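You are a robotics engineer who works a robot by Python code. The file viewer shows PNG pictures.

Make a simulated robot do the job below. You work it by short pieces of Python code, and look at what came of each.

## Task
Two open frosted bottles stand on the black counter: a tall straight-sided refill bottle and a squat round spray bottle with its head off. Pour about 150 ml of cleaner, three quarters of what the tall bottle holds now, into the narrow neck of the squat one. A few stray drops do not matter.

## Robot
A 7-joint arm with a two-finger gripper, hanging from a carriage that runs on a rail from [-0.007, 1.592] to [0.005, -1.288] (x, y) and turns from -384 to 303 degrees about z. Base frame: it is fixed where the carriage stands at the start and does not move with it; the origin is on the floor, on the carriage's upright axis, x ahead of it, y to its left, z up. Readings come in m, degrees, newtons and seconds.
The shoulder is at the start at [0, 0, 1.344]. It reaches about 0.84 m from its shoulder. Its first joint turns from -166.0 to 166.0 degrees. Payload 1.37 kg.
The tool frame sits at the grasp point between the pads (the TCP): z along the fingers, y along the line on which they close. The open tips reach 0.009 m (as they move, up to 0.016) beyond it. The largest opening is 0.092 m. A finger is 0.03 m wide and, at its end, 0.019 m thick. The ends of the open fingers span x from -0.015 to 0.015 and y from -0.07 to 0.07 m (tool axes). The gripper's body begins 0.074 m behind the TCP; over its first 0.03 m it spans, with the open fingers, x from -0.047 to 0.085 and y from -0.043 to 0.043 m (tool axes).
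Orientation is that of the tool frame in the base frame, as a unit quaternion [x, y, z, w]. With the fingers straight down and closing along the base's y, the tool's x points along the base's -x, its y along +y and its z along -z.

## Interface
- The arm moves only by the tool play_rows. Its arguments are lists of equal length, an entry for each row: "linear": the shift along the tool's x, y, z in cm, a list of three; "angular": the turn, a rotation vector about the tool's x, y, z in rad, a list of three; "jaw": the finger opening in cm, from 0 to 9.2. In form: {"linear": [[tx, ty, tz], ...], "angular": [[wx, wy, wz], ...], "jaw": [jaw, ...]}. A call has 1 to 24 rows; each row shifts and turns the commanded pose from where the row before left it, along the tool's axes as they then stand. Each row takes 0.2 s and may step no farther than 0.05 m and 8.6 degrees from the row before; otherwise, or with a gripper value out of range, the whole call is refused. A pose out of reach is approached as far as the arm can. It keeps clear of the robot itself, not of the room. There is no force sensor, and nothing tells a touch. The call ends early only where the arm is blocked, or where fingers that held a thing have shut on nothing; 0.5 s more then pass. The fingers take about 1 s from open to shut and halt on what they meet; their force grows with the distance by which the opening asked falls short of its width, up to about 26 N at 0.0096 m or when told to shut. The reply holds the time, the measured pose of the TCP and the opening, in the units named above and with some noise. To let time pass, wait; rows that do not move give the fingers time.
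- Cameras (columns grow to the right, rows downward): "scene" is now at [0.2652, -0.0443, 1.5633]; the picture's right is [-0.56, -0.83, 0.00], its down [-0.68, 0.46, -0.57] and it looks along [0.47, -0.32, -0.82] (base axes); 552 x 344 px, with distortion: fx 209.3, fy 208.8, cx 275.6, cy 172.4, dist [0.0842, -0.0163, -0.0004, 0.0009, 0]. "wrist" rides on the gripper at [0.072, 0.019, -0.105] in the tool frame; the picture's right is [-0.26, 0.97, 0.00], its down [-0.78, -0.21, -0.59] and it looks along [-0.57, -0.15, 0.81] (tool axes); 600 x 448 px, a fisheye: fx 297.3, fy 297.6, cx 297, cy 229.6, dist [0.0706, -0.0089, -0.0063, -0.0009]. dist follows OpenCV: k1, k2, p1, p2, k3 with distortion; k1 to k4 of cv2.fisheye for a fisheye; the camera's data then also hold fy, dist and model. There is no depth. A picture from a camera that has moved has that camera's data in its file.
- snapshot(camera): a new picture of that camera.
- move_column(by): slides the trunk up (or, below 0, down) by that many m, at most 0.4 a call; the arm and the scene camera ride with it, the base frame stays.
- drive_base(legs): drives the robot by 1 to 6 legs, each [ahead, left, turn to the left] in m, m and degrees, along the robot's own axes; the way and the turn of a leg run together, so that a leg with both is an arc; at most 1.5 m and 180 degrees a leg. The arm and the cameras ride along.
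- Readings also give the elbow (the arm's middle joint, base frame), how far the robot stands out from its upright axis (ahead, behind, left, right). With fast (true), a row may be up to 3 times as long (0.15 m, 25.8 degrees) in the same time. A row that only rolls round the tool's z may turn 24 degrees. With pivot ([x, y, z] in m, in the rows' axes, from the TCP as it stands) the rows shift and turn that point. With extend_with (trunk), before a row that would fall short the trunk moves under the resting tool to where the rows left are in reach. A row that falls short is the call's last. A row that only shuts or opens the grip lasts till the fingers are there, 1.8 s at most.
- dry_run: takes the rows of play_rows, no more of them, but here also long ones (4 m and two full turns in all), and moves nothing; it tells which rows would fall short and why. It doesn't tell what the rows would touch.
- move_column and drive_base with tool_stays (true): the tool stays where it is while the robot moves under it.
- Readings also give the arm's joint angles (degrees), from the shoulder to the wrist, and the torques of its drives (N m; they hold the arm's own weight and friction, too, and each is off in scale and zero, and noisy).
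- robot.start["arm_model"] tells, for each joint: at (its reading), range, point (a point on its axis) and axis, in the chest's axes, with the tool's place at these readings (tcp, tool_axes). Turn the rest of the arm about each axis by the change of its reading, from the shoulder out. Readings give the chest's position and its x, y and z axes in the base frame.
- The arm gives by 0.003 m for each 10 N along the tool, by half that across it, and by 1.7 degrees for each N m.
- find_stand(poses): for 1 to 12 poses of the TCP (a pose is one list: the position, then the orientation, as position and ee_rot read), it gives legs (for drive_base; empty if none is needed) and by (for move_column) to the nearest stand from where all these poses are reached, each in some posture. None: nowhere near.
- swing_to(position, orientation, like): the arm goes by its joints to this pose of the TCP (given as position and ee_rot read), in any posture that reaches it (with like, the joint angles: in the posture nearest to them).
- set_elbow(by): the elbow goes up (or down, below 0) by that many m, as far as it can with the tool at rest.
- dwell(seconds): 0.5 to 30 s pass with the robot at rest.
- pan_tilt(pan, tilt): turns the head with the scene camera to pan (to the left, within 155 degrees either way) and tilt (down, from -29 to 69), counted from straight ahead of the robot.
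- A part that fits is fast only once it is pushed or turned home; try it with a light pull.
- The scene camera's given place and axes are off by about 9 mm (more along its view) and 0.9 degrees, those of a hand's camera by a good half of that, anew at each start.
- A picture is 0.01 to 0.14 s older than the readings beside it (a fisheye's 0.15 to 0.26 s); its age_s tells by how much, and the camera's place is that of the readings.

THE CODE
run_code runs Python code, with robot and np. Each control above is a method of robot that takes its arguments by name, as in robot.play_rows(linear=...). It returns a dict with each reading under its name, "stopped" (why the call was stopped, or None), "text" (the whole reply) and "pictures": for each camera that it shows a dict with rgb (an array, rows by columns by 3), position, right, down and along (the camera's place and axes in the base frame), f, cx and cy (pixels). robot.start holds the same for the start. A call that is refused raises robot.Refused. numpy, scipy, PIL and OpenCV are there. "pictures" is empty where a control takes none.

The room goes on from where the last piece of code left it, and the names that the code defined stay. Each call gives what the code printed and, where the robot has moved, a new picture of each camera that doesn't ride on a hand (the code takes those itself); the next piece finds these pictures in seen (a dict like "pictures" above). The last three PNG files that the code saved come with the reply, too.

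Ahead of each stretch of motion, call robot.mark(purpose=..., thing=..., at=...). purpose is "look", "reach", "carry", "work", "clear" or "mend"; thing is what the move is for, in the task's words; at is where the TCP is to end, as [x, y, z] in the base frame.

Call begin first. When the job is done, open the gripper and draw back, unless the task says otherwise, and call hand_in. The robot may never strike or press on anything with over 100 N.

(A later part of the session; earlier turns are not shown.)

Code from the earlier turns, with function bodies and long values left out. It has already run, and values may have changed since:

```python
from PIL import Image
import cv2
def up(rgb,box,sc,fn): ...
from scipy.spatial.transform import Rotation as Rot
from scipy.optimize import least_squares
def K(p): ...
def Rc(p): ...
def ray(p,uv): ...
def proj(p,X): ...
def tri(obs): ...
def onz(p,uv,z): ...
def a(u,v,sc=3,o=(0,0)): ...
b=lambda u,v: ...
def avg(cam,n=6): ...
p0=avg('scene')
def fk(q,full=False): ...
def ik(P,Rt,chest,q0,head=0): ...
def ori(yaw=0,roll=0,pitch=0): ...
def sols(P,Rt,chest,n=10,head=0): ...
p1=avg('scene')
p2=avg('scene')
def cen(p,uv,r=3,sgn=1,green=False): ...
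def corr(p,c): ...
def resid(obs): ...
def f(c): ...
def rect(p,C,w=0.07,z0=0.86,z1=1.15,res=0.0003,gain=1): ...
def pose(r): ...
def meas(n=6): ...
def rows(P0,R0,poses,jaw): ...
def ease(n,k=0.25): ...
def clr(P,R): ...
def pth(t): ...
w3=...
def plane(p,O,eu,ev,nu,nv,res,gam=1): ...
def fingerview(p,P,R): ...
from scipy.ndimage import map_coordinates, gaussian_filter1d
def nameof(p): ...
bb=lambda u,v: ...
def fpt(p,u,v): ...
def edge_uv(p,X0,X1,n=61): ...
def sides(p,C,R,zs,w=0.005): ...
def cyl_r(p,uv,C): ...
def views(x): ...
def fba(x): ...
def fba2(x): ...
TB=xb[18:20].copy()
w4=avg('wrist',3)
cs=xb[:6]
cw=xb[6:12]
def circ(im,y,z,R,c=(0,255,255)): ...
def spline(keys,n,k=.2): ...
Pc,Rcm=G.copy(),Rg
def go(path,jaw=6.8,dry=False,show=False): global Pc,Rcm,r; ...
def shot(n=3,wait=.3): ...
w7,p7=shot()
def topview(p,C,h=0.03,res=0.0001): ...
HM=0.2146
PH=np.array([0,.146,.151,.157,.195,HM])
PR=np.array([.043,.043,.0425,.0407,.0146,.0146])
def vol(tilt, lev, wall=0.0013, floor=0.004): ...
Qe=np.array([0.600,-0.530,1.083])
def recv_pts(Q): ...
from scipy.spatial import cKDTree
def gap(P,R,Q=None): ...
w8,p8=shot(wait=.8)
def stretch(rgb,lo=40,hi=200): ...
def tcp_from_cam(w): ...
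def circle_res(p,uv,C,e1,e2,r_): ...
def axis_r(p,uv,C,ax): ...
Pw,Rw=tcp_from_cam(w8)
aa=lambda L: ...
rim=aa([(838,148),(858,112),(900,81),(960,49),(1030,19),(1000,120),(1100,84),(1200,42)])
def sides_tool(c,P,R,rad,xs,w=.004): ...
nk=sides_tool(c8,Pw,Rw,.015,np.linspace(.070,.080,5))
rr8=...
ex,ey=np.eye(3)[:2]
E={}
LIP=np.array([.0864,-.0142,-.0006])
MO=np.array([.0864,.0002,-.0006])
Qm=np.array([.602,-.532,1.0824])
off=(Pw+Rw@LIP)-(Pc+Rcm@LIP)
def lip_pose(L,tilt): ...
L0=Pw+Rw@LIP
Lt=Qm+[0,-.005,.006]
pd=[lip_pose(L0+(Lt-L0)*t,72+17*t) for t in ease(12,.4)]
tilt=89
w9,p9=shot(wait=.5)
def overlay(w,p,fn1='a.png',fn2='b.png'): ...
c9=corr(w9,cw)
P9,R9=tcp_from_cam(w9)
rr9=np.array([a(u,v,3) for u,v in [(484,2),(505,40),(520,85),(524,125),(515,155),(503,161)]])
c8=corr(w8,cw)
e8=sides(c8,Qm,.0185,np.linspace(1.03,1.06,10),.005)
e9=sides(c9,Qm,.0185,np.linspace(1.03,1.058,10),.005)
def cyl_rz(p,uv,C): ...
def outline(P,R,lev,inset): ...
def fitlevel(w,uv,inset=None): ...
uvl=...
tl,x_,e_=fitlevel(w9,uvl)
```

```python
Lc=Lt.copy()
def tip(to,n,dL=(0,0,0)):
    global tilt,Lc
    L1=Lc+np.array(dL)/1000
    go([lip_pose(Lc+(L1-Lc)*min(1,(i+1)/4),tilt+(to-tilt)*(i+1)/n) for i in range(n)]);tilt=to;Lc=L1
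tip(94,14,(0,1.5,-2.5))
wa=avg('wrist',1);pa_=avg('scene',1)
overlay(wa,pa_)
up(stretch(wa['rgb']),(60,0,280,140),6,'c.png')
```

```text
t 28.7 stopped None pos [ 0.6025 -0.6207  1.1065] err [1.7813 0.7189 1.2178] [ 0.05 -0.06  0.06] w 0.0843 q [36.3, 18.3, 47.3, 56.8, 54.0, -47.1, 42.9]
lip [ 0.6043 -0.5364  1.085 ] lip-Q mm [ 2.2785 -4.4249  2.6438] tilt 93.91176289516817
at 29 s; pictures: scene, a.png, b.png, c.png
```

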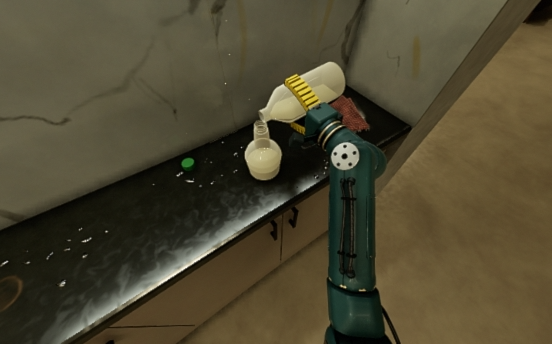

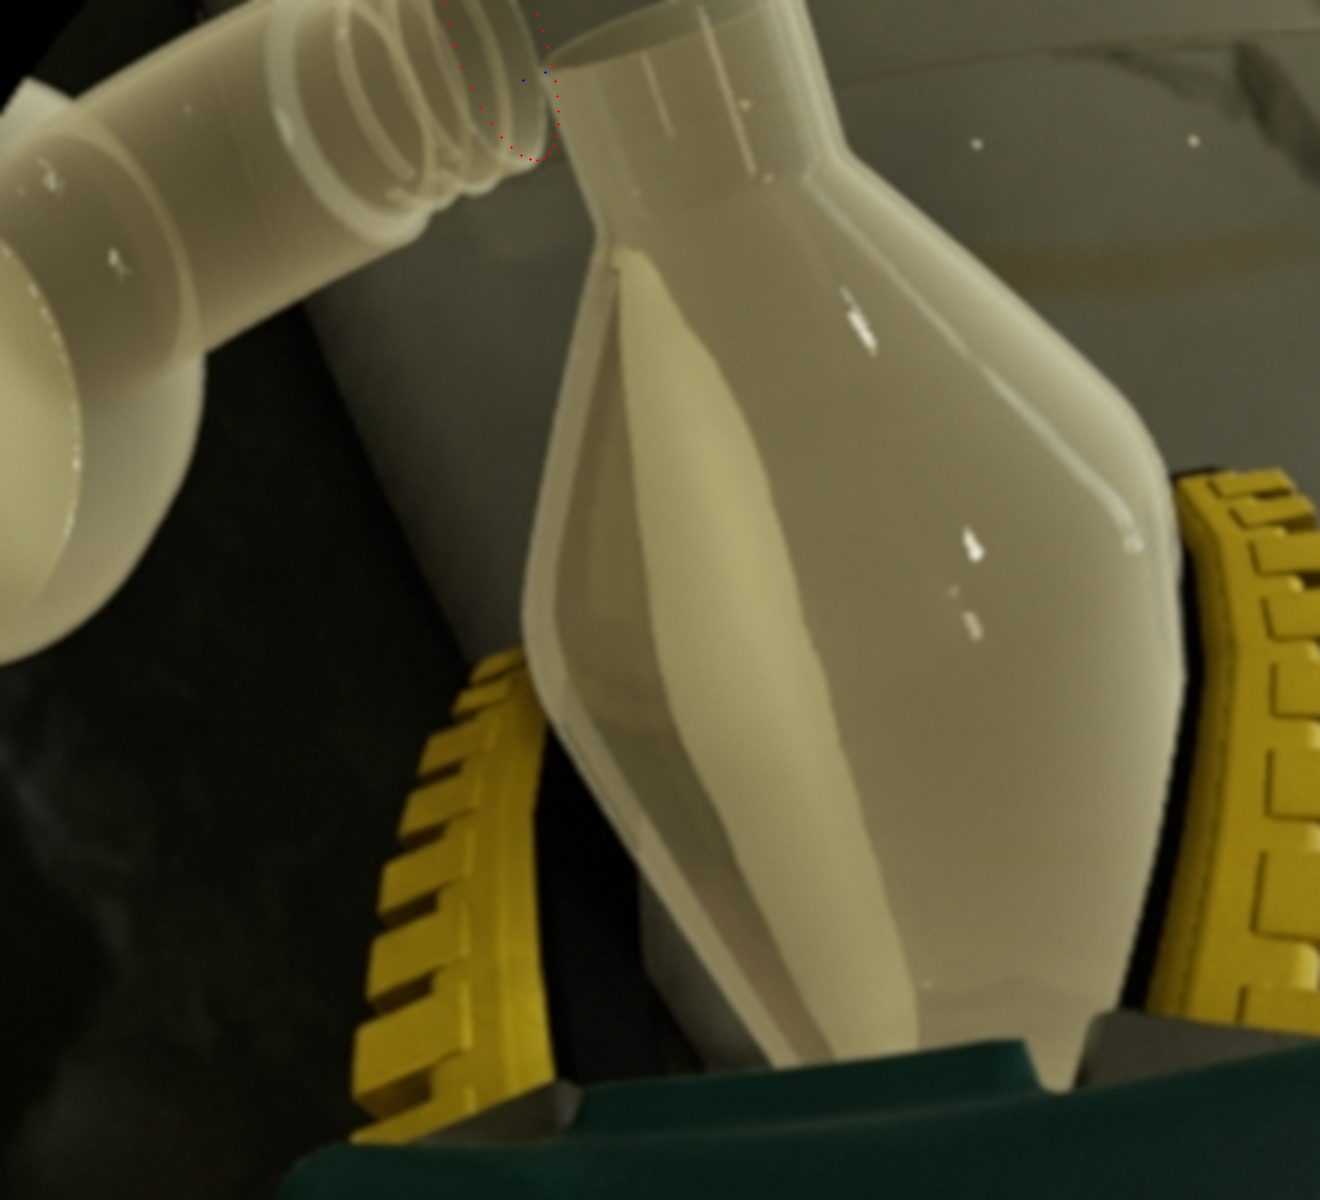

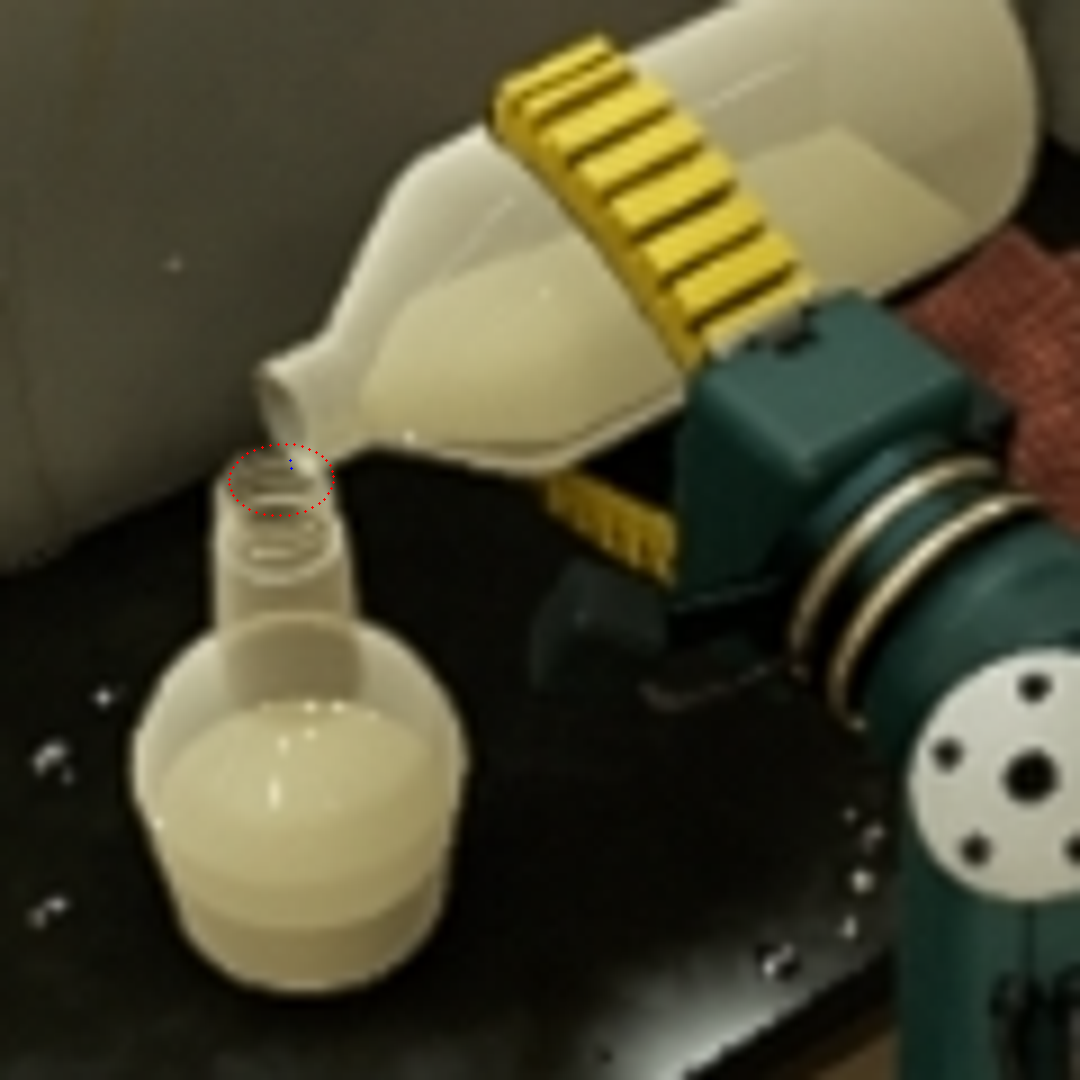

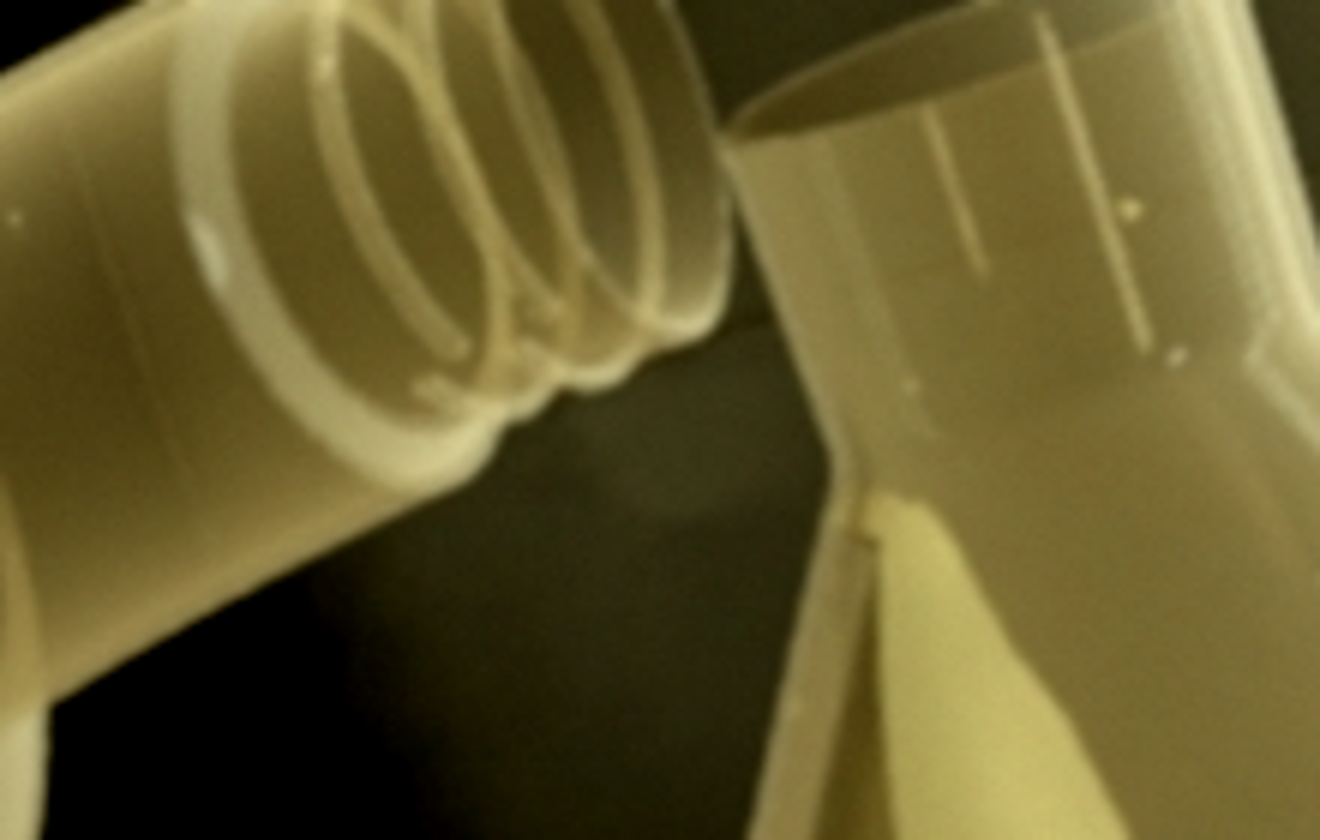

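```python
tip(96.5,12)
wb=avg('wrist',1);pb_=avg('scene',1)
overlay(wb,pb_)
up(stretch(wb['rgb']),(60,0,280,140),6,'c.png')
```

```text
t 32.0 stopped None pos [ 0.6026 -0.6195  1.1099] err [1.8813 0.957  0.9206] [-0.15  0.    0.  ] w 0.0843 q [36.1, 18.4, 47.3, 57.2, 53.4, -47.3, 41.0]
lip [ 0.6033 -0.5361  1.0852] lip-Q mm [ 1.2713 -4.0813  2.7617] tilt 96.59255488961001
at 33 s; pictures: scene, a.png, b.png, c.png
```

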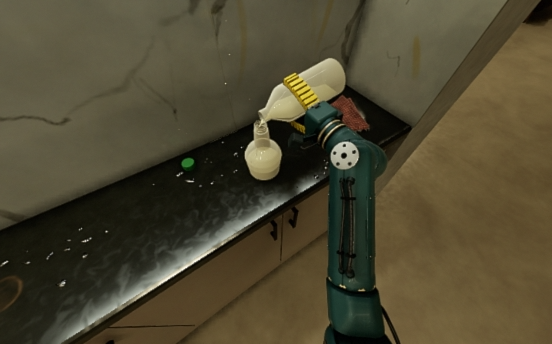

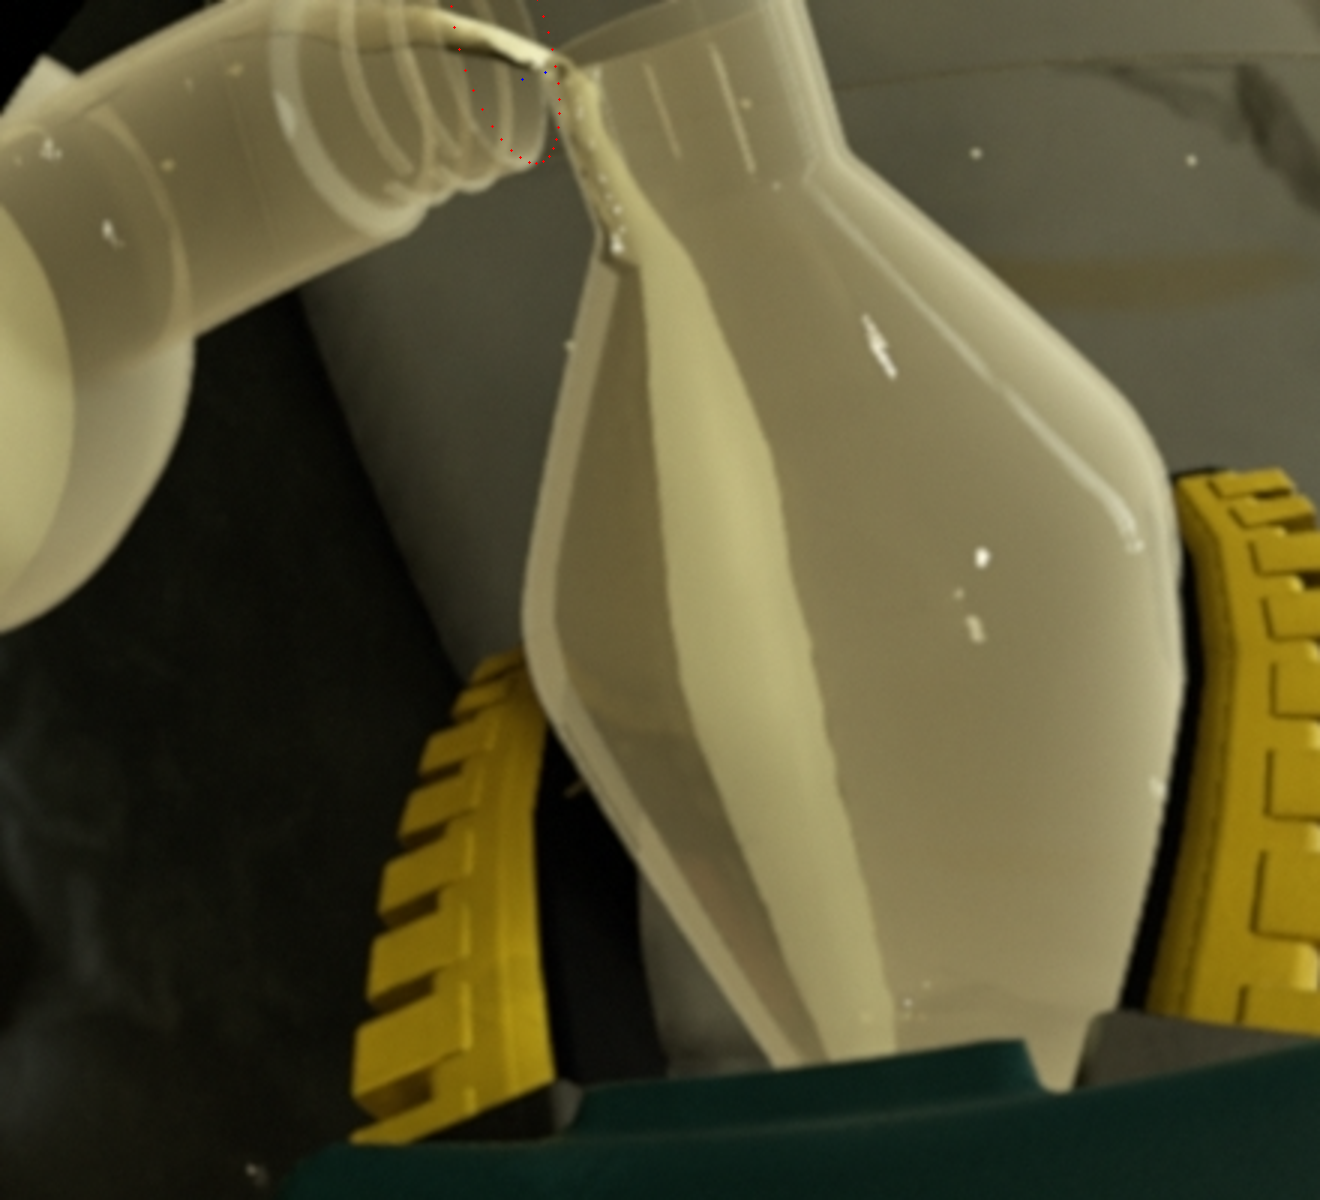

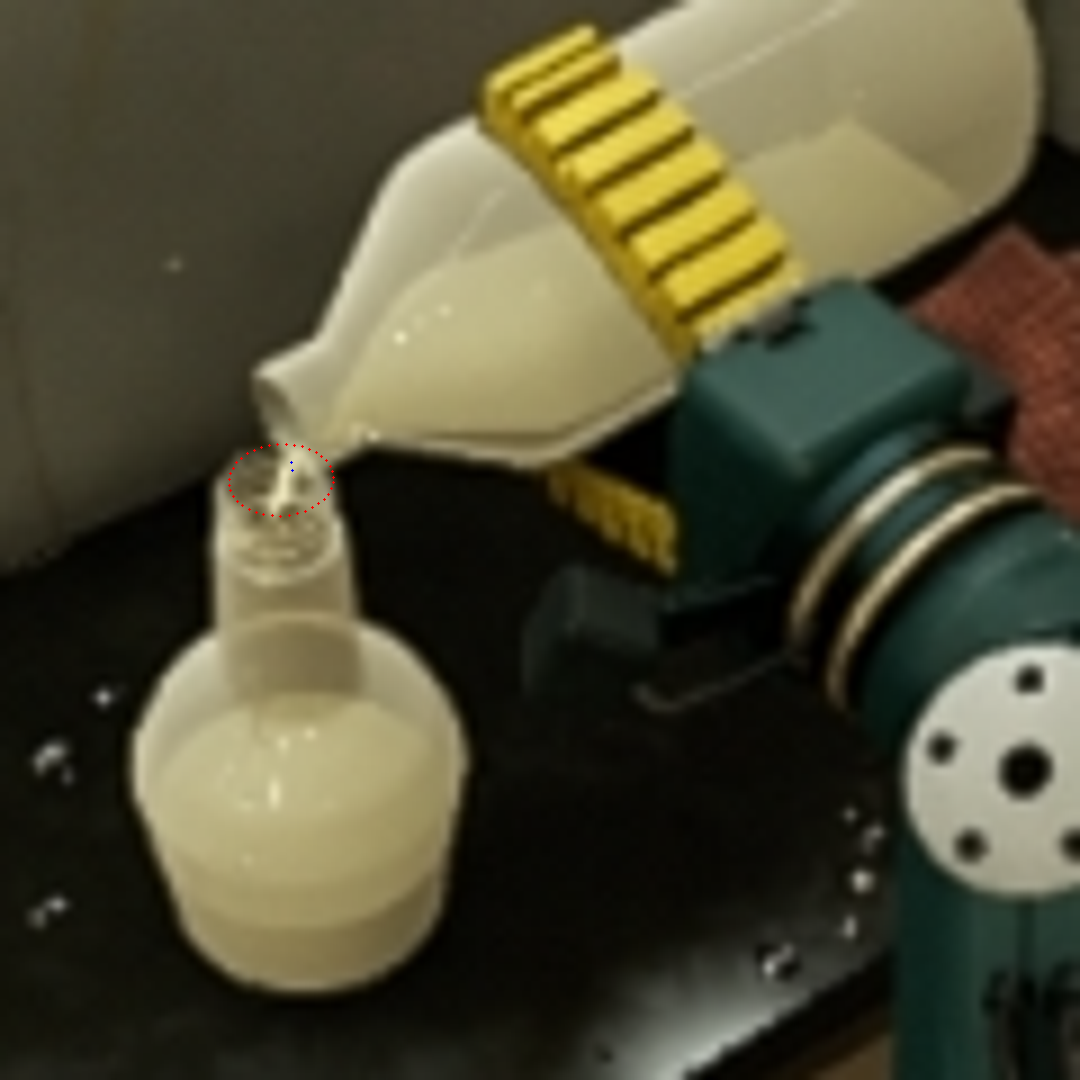

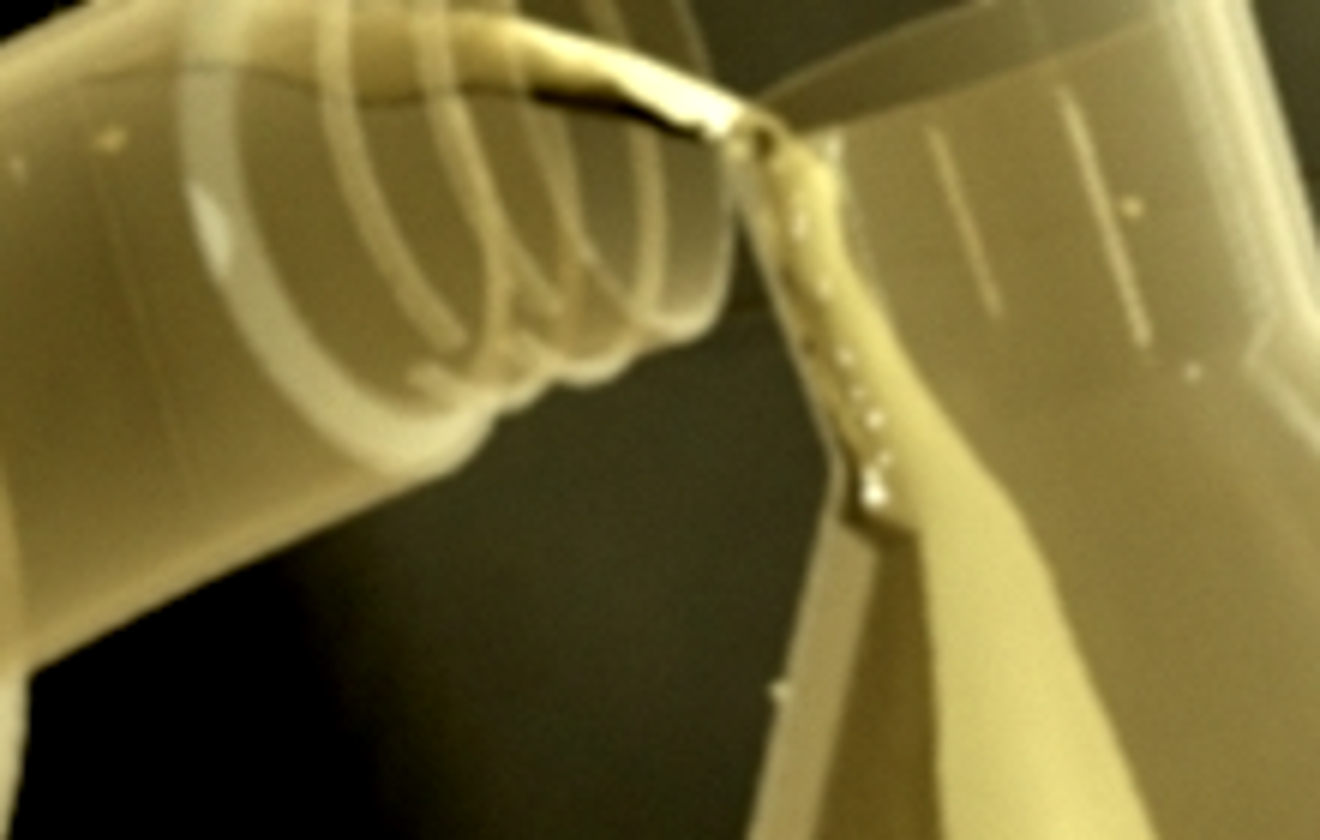

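```python
tip(99.5,24,(-0.5,-1,0))
wc=avg('wrist',1);pc_=avg('scene',1)
overlay(wc,pc_)
def rlevel(p,rf=.0485):
    c=corr(p,cs);C=np.array([.6025,-.5305]);d=np.r_[C-c['position'][:2],0];D=np.linalg.norm(d);d/=D;rt=np.array([d[1],-d[0],0])
    zs=np.arange(.862,.915,.0001);X=np.r_[C,0]+zs[:,None,None]*np.array([0,0,1.])+np.linspace(-.008,.008,9)[None,:,None]*rt
    uv=proj(c,X.reshape(-1,3));g=map_coordinates(p['rgb'].astype(float).mean(2),[uv[:,1],uv[:,0]],order=3).reshape(len(zs),-1).mean(1)
    dg=gaussian_filter1d(g,15,order=1);zp=zs[np.argmax(dg)];H=c['position'][2]
    return H-(H-zp)*(D-rf)/D
print([round(rlevel(p),4) for p in(p2,p8,p9,pa_,pb_,pc_)])
Image.fromarray(np.hstack([rect(corr(p,cs),Qm,w=.06,z0=.85,z1=1.11,res=.0004) for p in (p9,pb_,pc_)])).save('c.png')
```

```text
t 41.5 stopped None pos [ 0.6031 -0.6199  1.113 ] err [ 2.8813  0.1913 -0.3552] [-0.02 -0.23  0.02] w 0.0843 q [36.1, 18.7, 47.2, 57.6, 53.1, -47.6, 38.8]
lip [ 0.6029 -0.5388  1.086 ] lip-Q mm [ 0.8746 -6.7779  3.5935] tilt 99.2845303816309
[np.float64(0.9455), np.float64(0.9461), np.float64(0.9462), np.float64(0.9462), np.float64(0.9467), np.float64(0.9664)]
at 43 s; pictures: scene, a.png, b.png, c.png
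```

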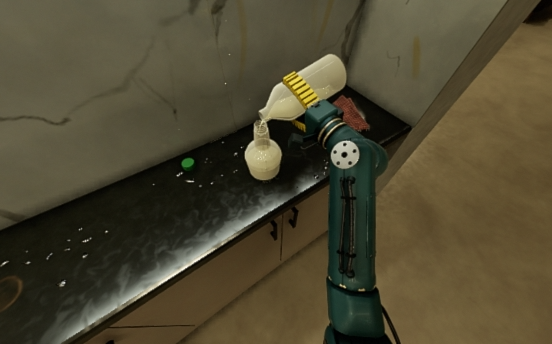

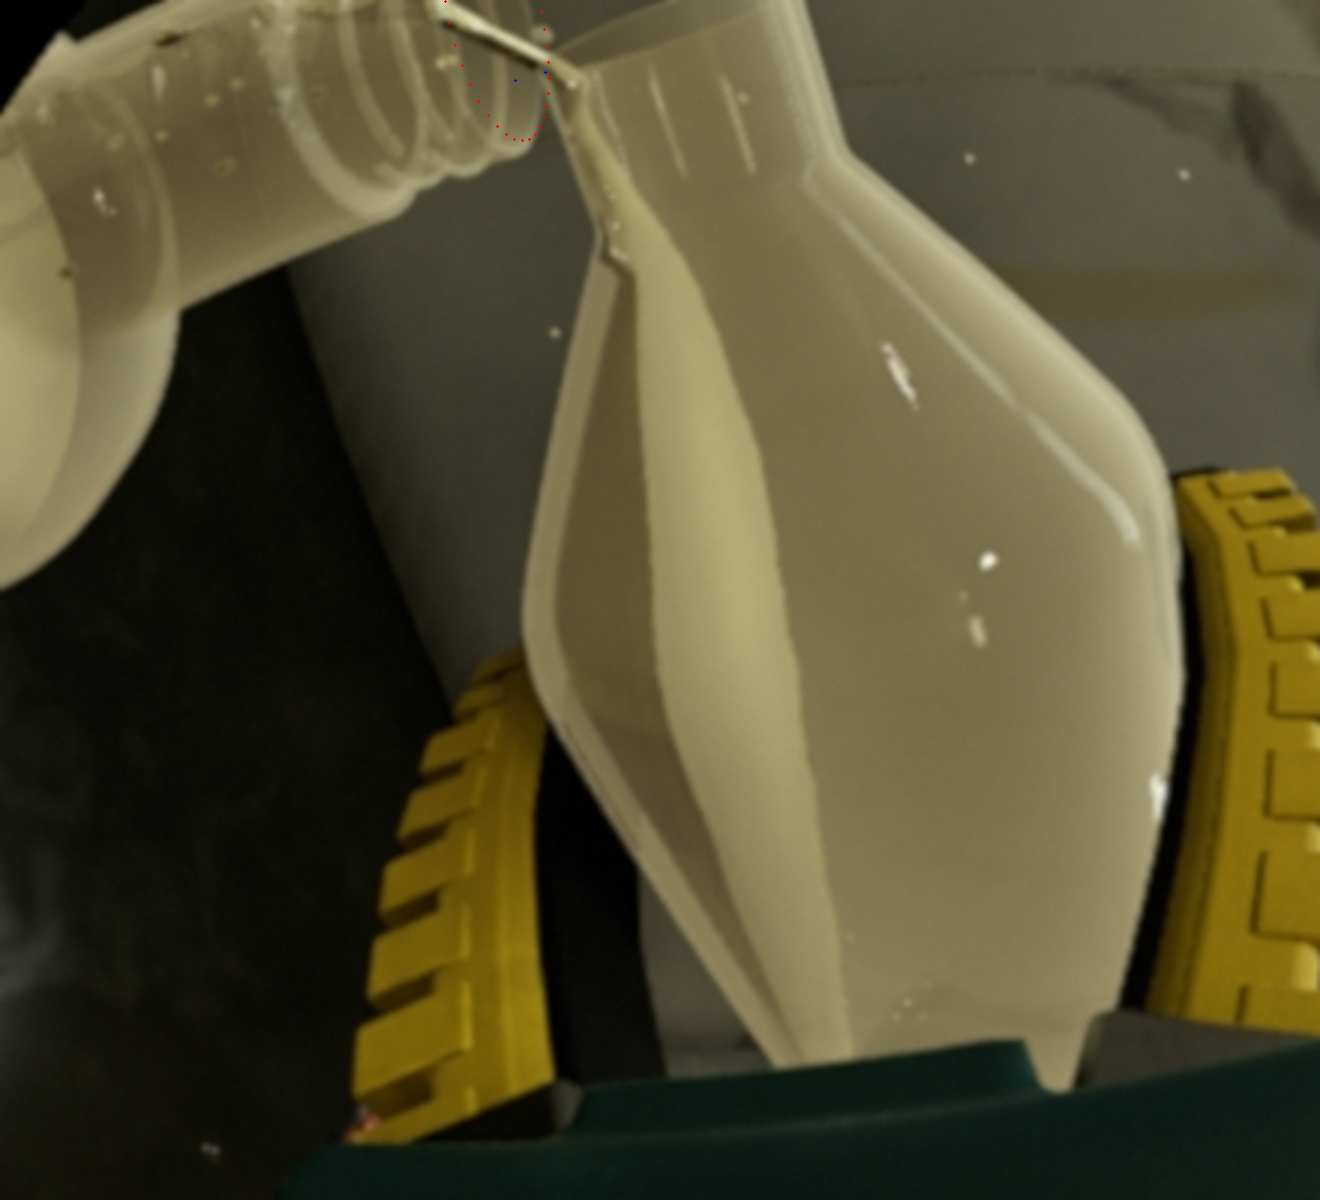

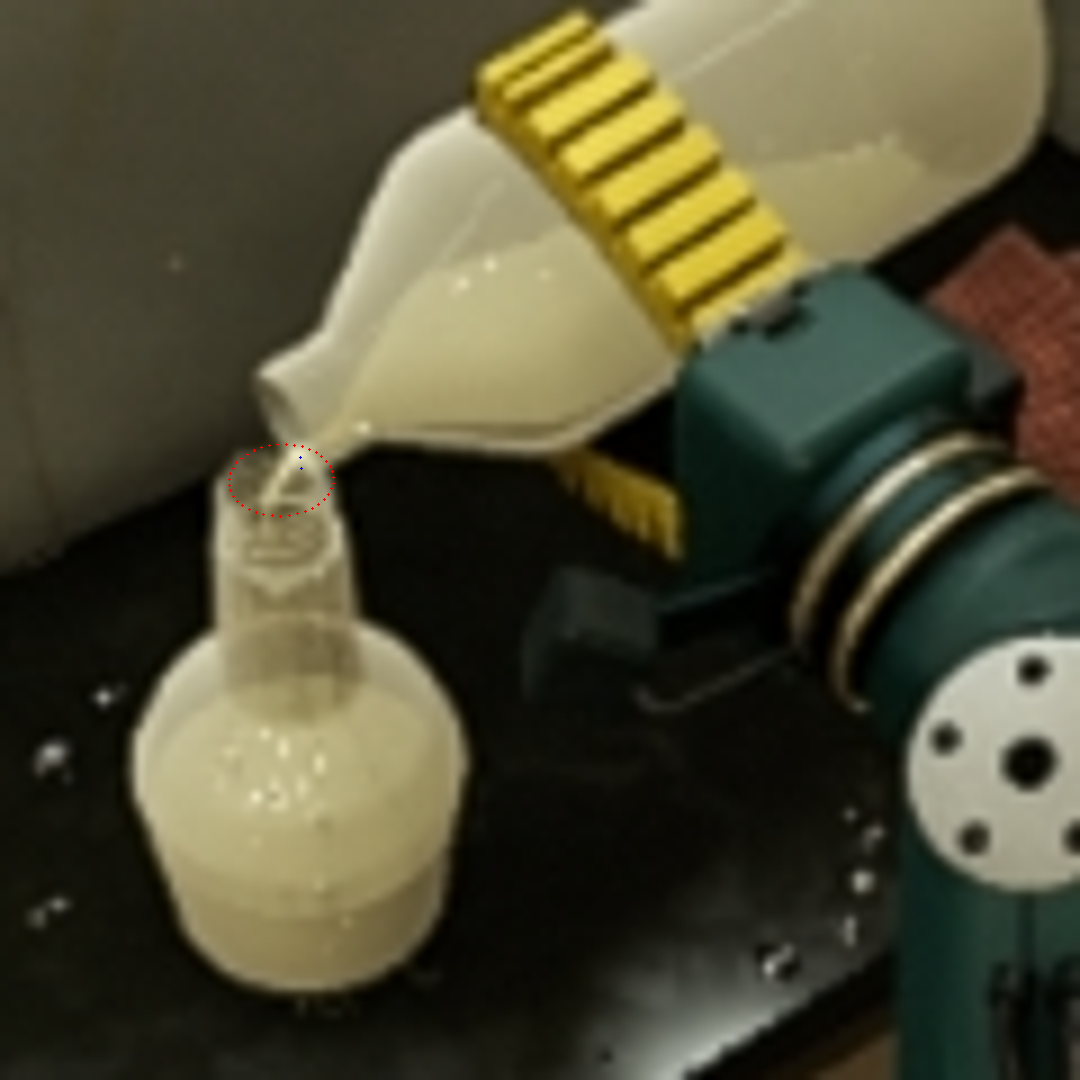

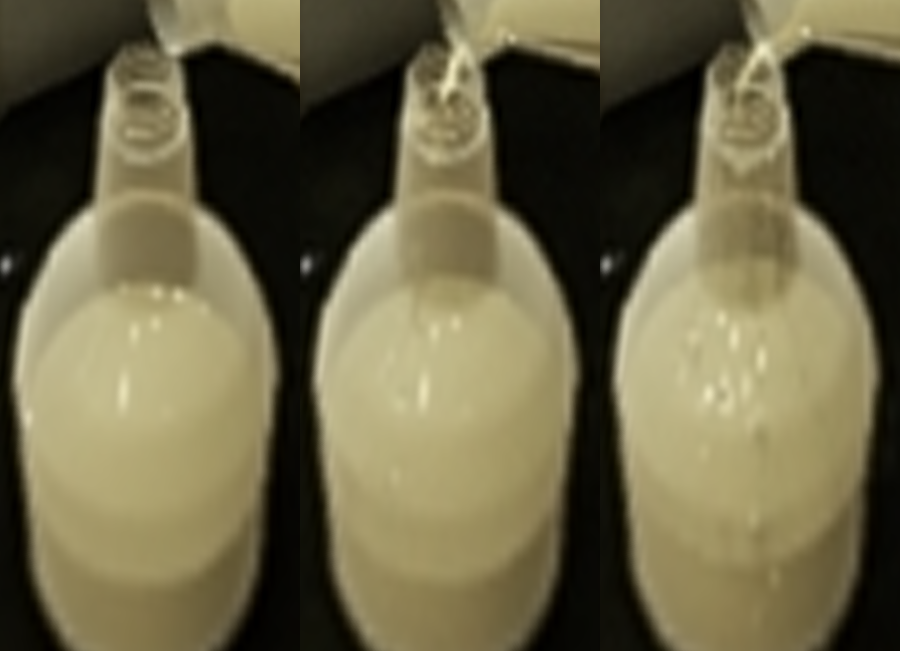

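```python
wd=avg('wrist',2);pd_=avg('scene',4)
def gam(rgb,g=.5): return (255*(rgb/255.)**g).astype(np.uint8)
def crop(rgb,box,k): return np.array(Image.fromarray(rgb).crop(box).resize(((box[2]-box[0])*k,(box[3]-box[1])*k),Image.BICUBIC))
Image.fromarray(np.hstack([crop(gam(p['rgb']),(232,105,297,200),9) for p in (p9,pc_,pd_)])).save('a.png')
Image.fromarray(np.vstack([crop(stretch(w['rgb'],20,200),(0,0,240,130),6) for w in (wc,wd)])).save('b.png')
up(wd['rgb'],(0,0,440,400),3,'c.png')
```

```text
at 48 s; pictures: a.png, b.png, c.png
```

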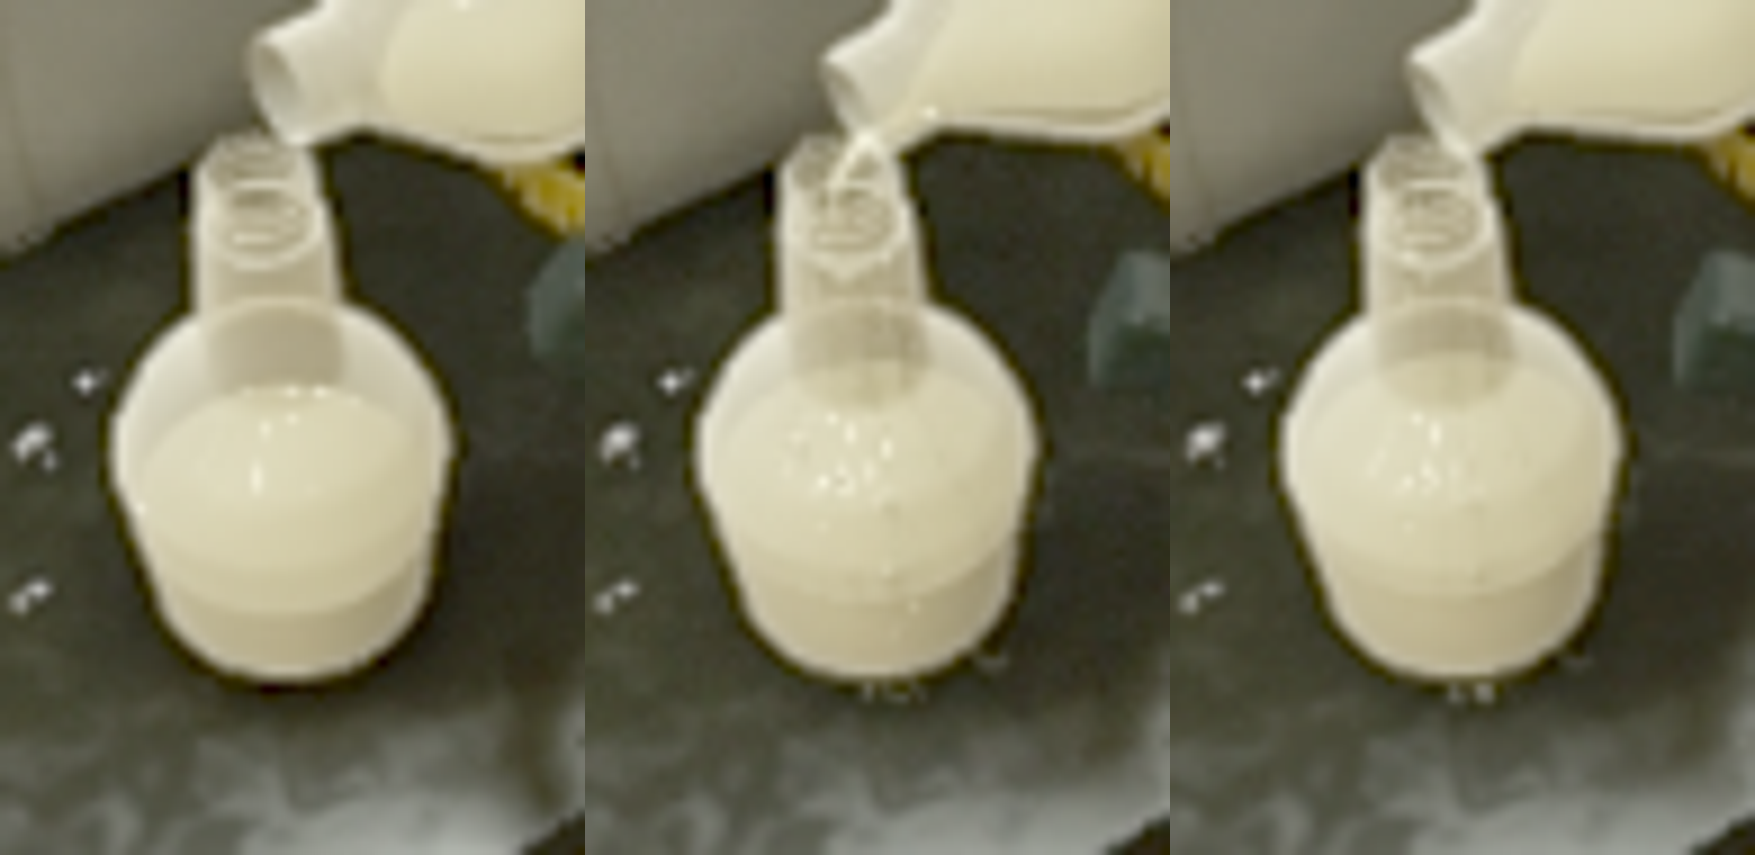

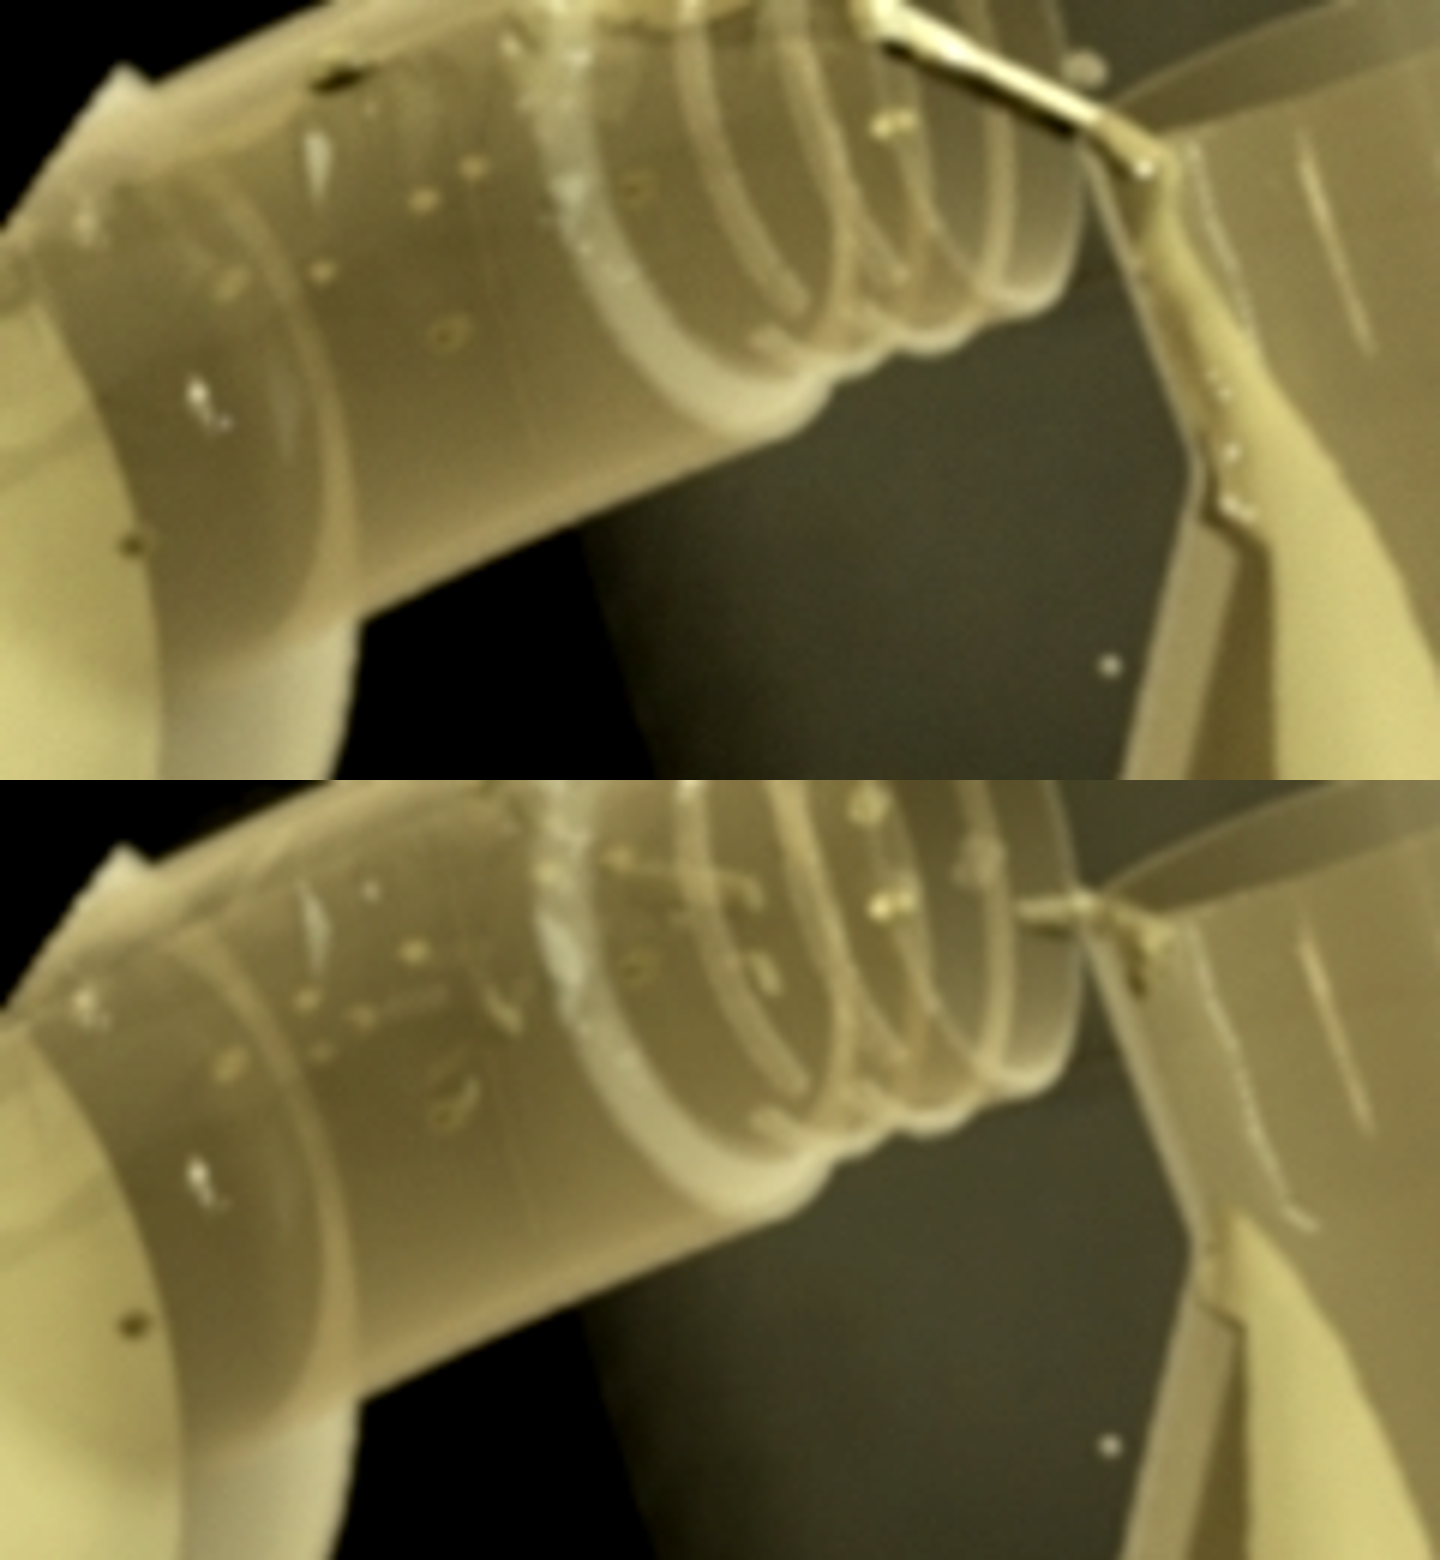

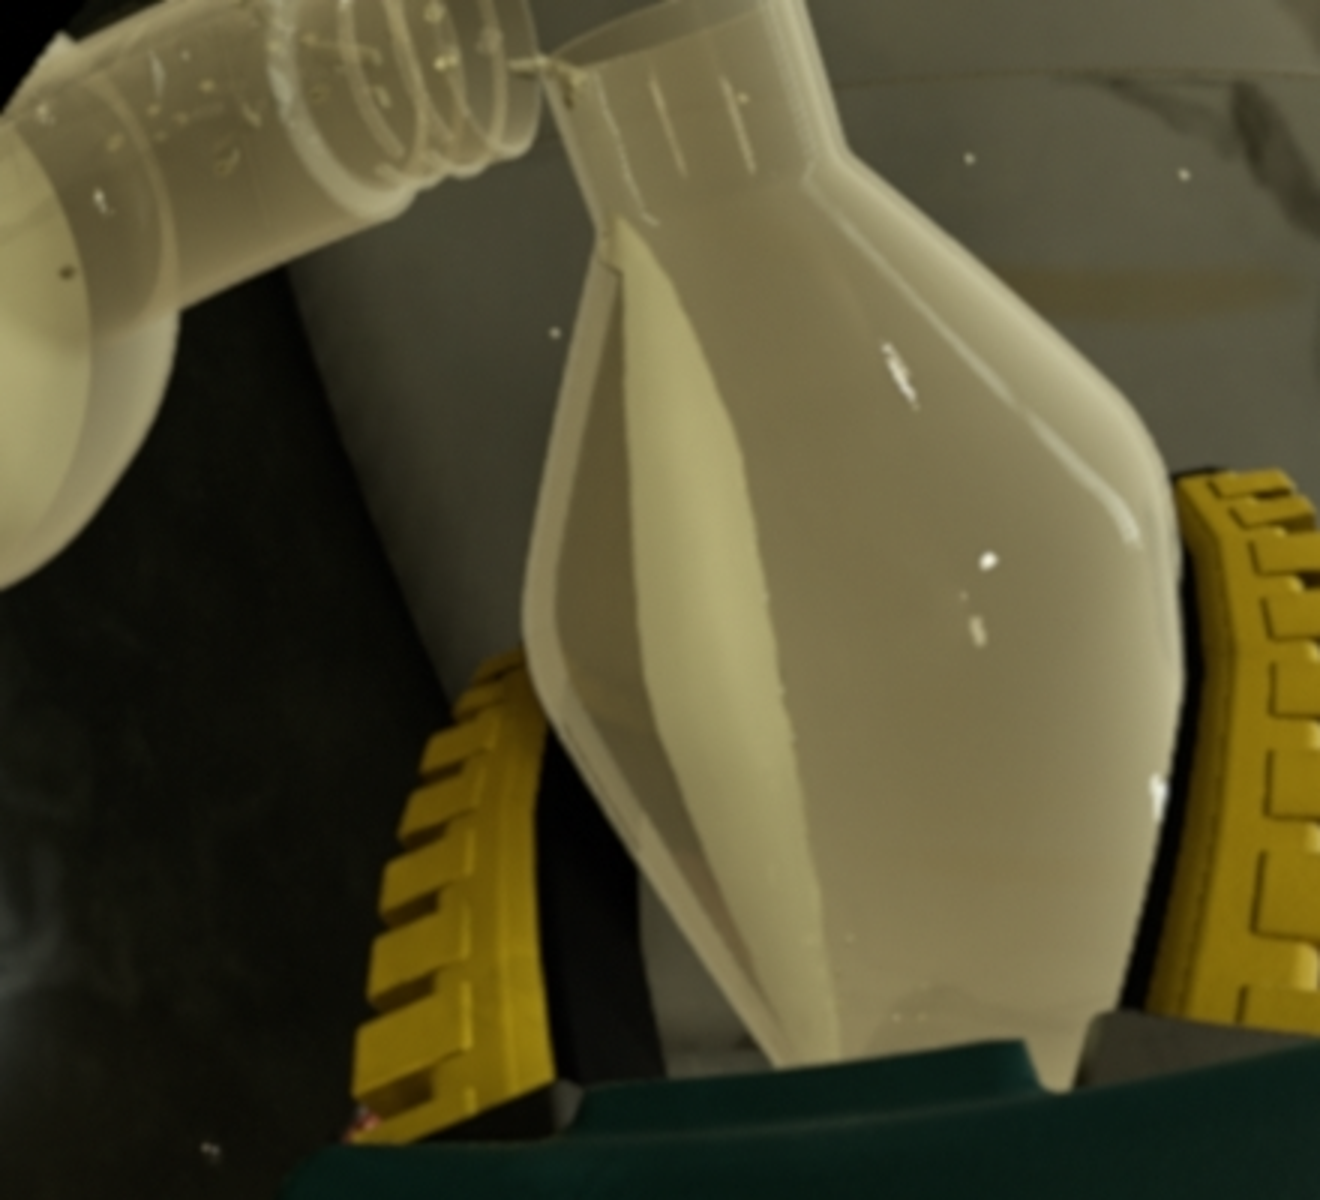

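```python
we=avg('wrist',4);pe=avg('scene',8)
ce=corr(we,cw);se=corr(pe,cs);Pe,Re=tcp_from_cam(we)
def fitQ(w,rimuv,r_):
    c=corr(w,cw);e=sides(c,Qm+[0,-.001,0],.0185,np.linspace(1.028,1.048,8),.005);e=e[e[:,1]>4]
    def ff(q):
        rr,z=cyl_rz(c,e,q);return np.r_[circle_res(c,rimuv,q,ex,ey,r_),(rr-.0159*r_/.0137-.0719*(q[2]-z))/.0004]
    so=least_squares(ff,Qm,x_scale=.001,loss='soft_l1');return so.x,np.std(so.fun)
rre=np.array([a(u,v-780,6) for u,v in [(1055,785),(1075,860),(1085,950),(1078,1030),(1055,1082),(1030,1095)]])
Me=Pe+Re@MO;Le=Pe+Re@LIP
QW={}
for r_ in(.0135,.0137,.014,.0143):
    q_,e_=fitQ(we,rre,r_);QW[r_]=q_;print(r_,q_,e_,'lip-Q',(Le-q_)*1000)
# stream
cc=corr(wc,cw)
for u in[(1100,125),(1000,75),(885,18)]:
    d=ray(cc,a(*u,6));X=cc['position']+d*(Le[0]-cc['position'][0])/d[0];print('stream',(X-QW[.014])*1000)
def sil(c,base,ax,hs,rs,box,k):
    e1=np.cross(ax,[1.,0,0]);e1/=np.linalg.norm(e1);e2=np.cross(ax,e1);t=np.linspace(0,2*np.pi,72)
    m=np.zeros(((box[3]-box[1])*k,(box[2]-box[0])*k),np.uint8)
    rg=[(proj(c,base+h*ax+r_*(np.cos(t)[:,None]*e1+np.sin(t)[:,None]*e2))-box[:2]+.5)*k-.5 for h,r_ in zip(hs,rs)]
    for i in range(len(rg)-1): cv2.fillConvexPoly(m,cv2.convexHull(np.round(np.r_[rg[i],rg[i+1]]).astype(np.int32)),255)
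    return m,rg
box=(245,80,300,145);k=18
im=crop(pe['rgb'],box,k)
Qs=np.array([.6040,-.5309,1.0812])
for (m,rg),col in((sil(se,Me-HM*Re[:,0],Re[:,0],PH,PR,box,k),(0,0,255)),(sil(se,Qs,np.array([0,0,1.]),[-.068,-.017,-.016,0],[.0212,.0175,.014,.014],box,k),(255,0,0))):
    cv2.drawContours(im,cv2.findContours(m,cv2.RETR_EXTERNAL,cv2.CHAIN_APPROX_NONE)[0],-1,col,1);cv2.polylines(im,[np.round(rg[-1]).astype(np.int32)],True,col,1)
Image.fromarray(im).save('a.png');print(Le,Me)
up(we['rgb'],(0,0,440,400),3,'c.png')
```

```text
0.0135 [ 0.6009 -0.5337  1.0818] 0.15443181242543486 lip-Q [ 1.964  -5.0302  4.3053]
0.0137 [ 0.6024 -0.5335  1.0812] 0.1557062781607241 lip-Q [ 0.4534 -5.2671  4.9028]
0.014 [ 0.6047 -0.5331  1.0803] 0.15760971467871637 lip-Q [-1.8125 -5.6224  5.7989]
0.0143 [ 0.607  -0.5328  1.0794] 0.15946360144779878 lip-Q [-4.0782 -5.9777  6.6951]
stream [-1.8125 -4.6691  6.4486]
stream [-1.8125 -0.5033  1.2799]
stream [-1.8125  4.5561 -4.8251]
[ 0.6029 -0.5387  1.0861] [ 0.6029 -0.5364  1.1003]
at 57 s; pictures: a.png, c.png
```

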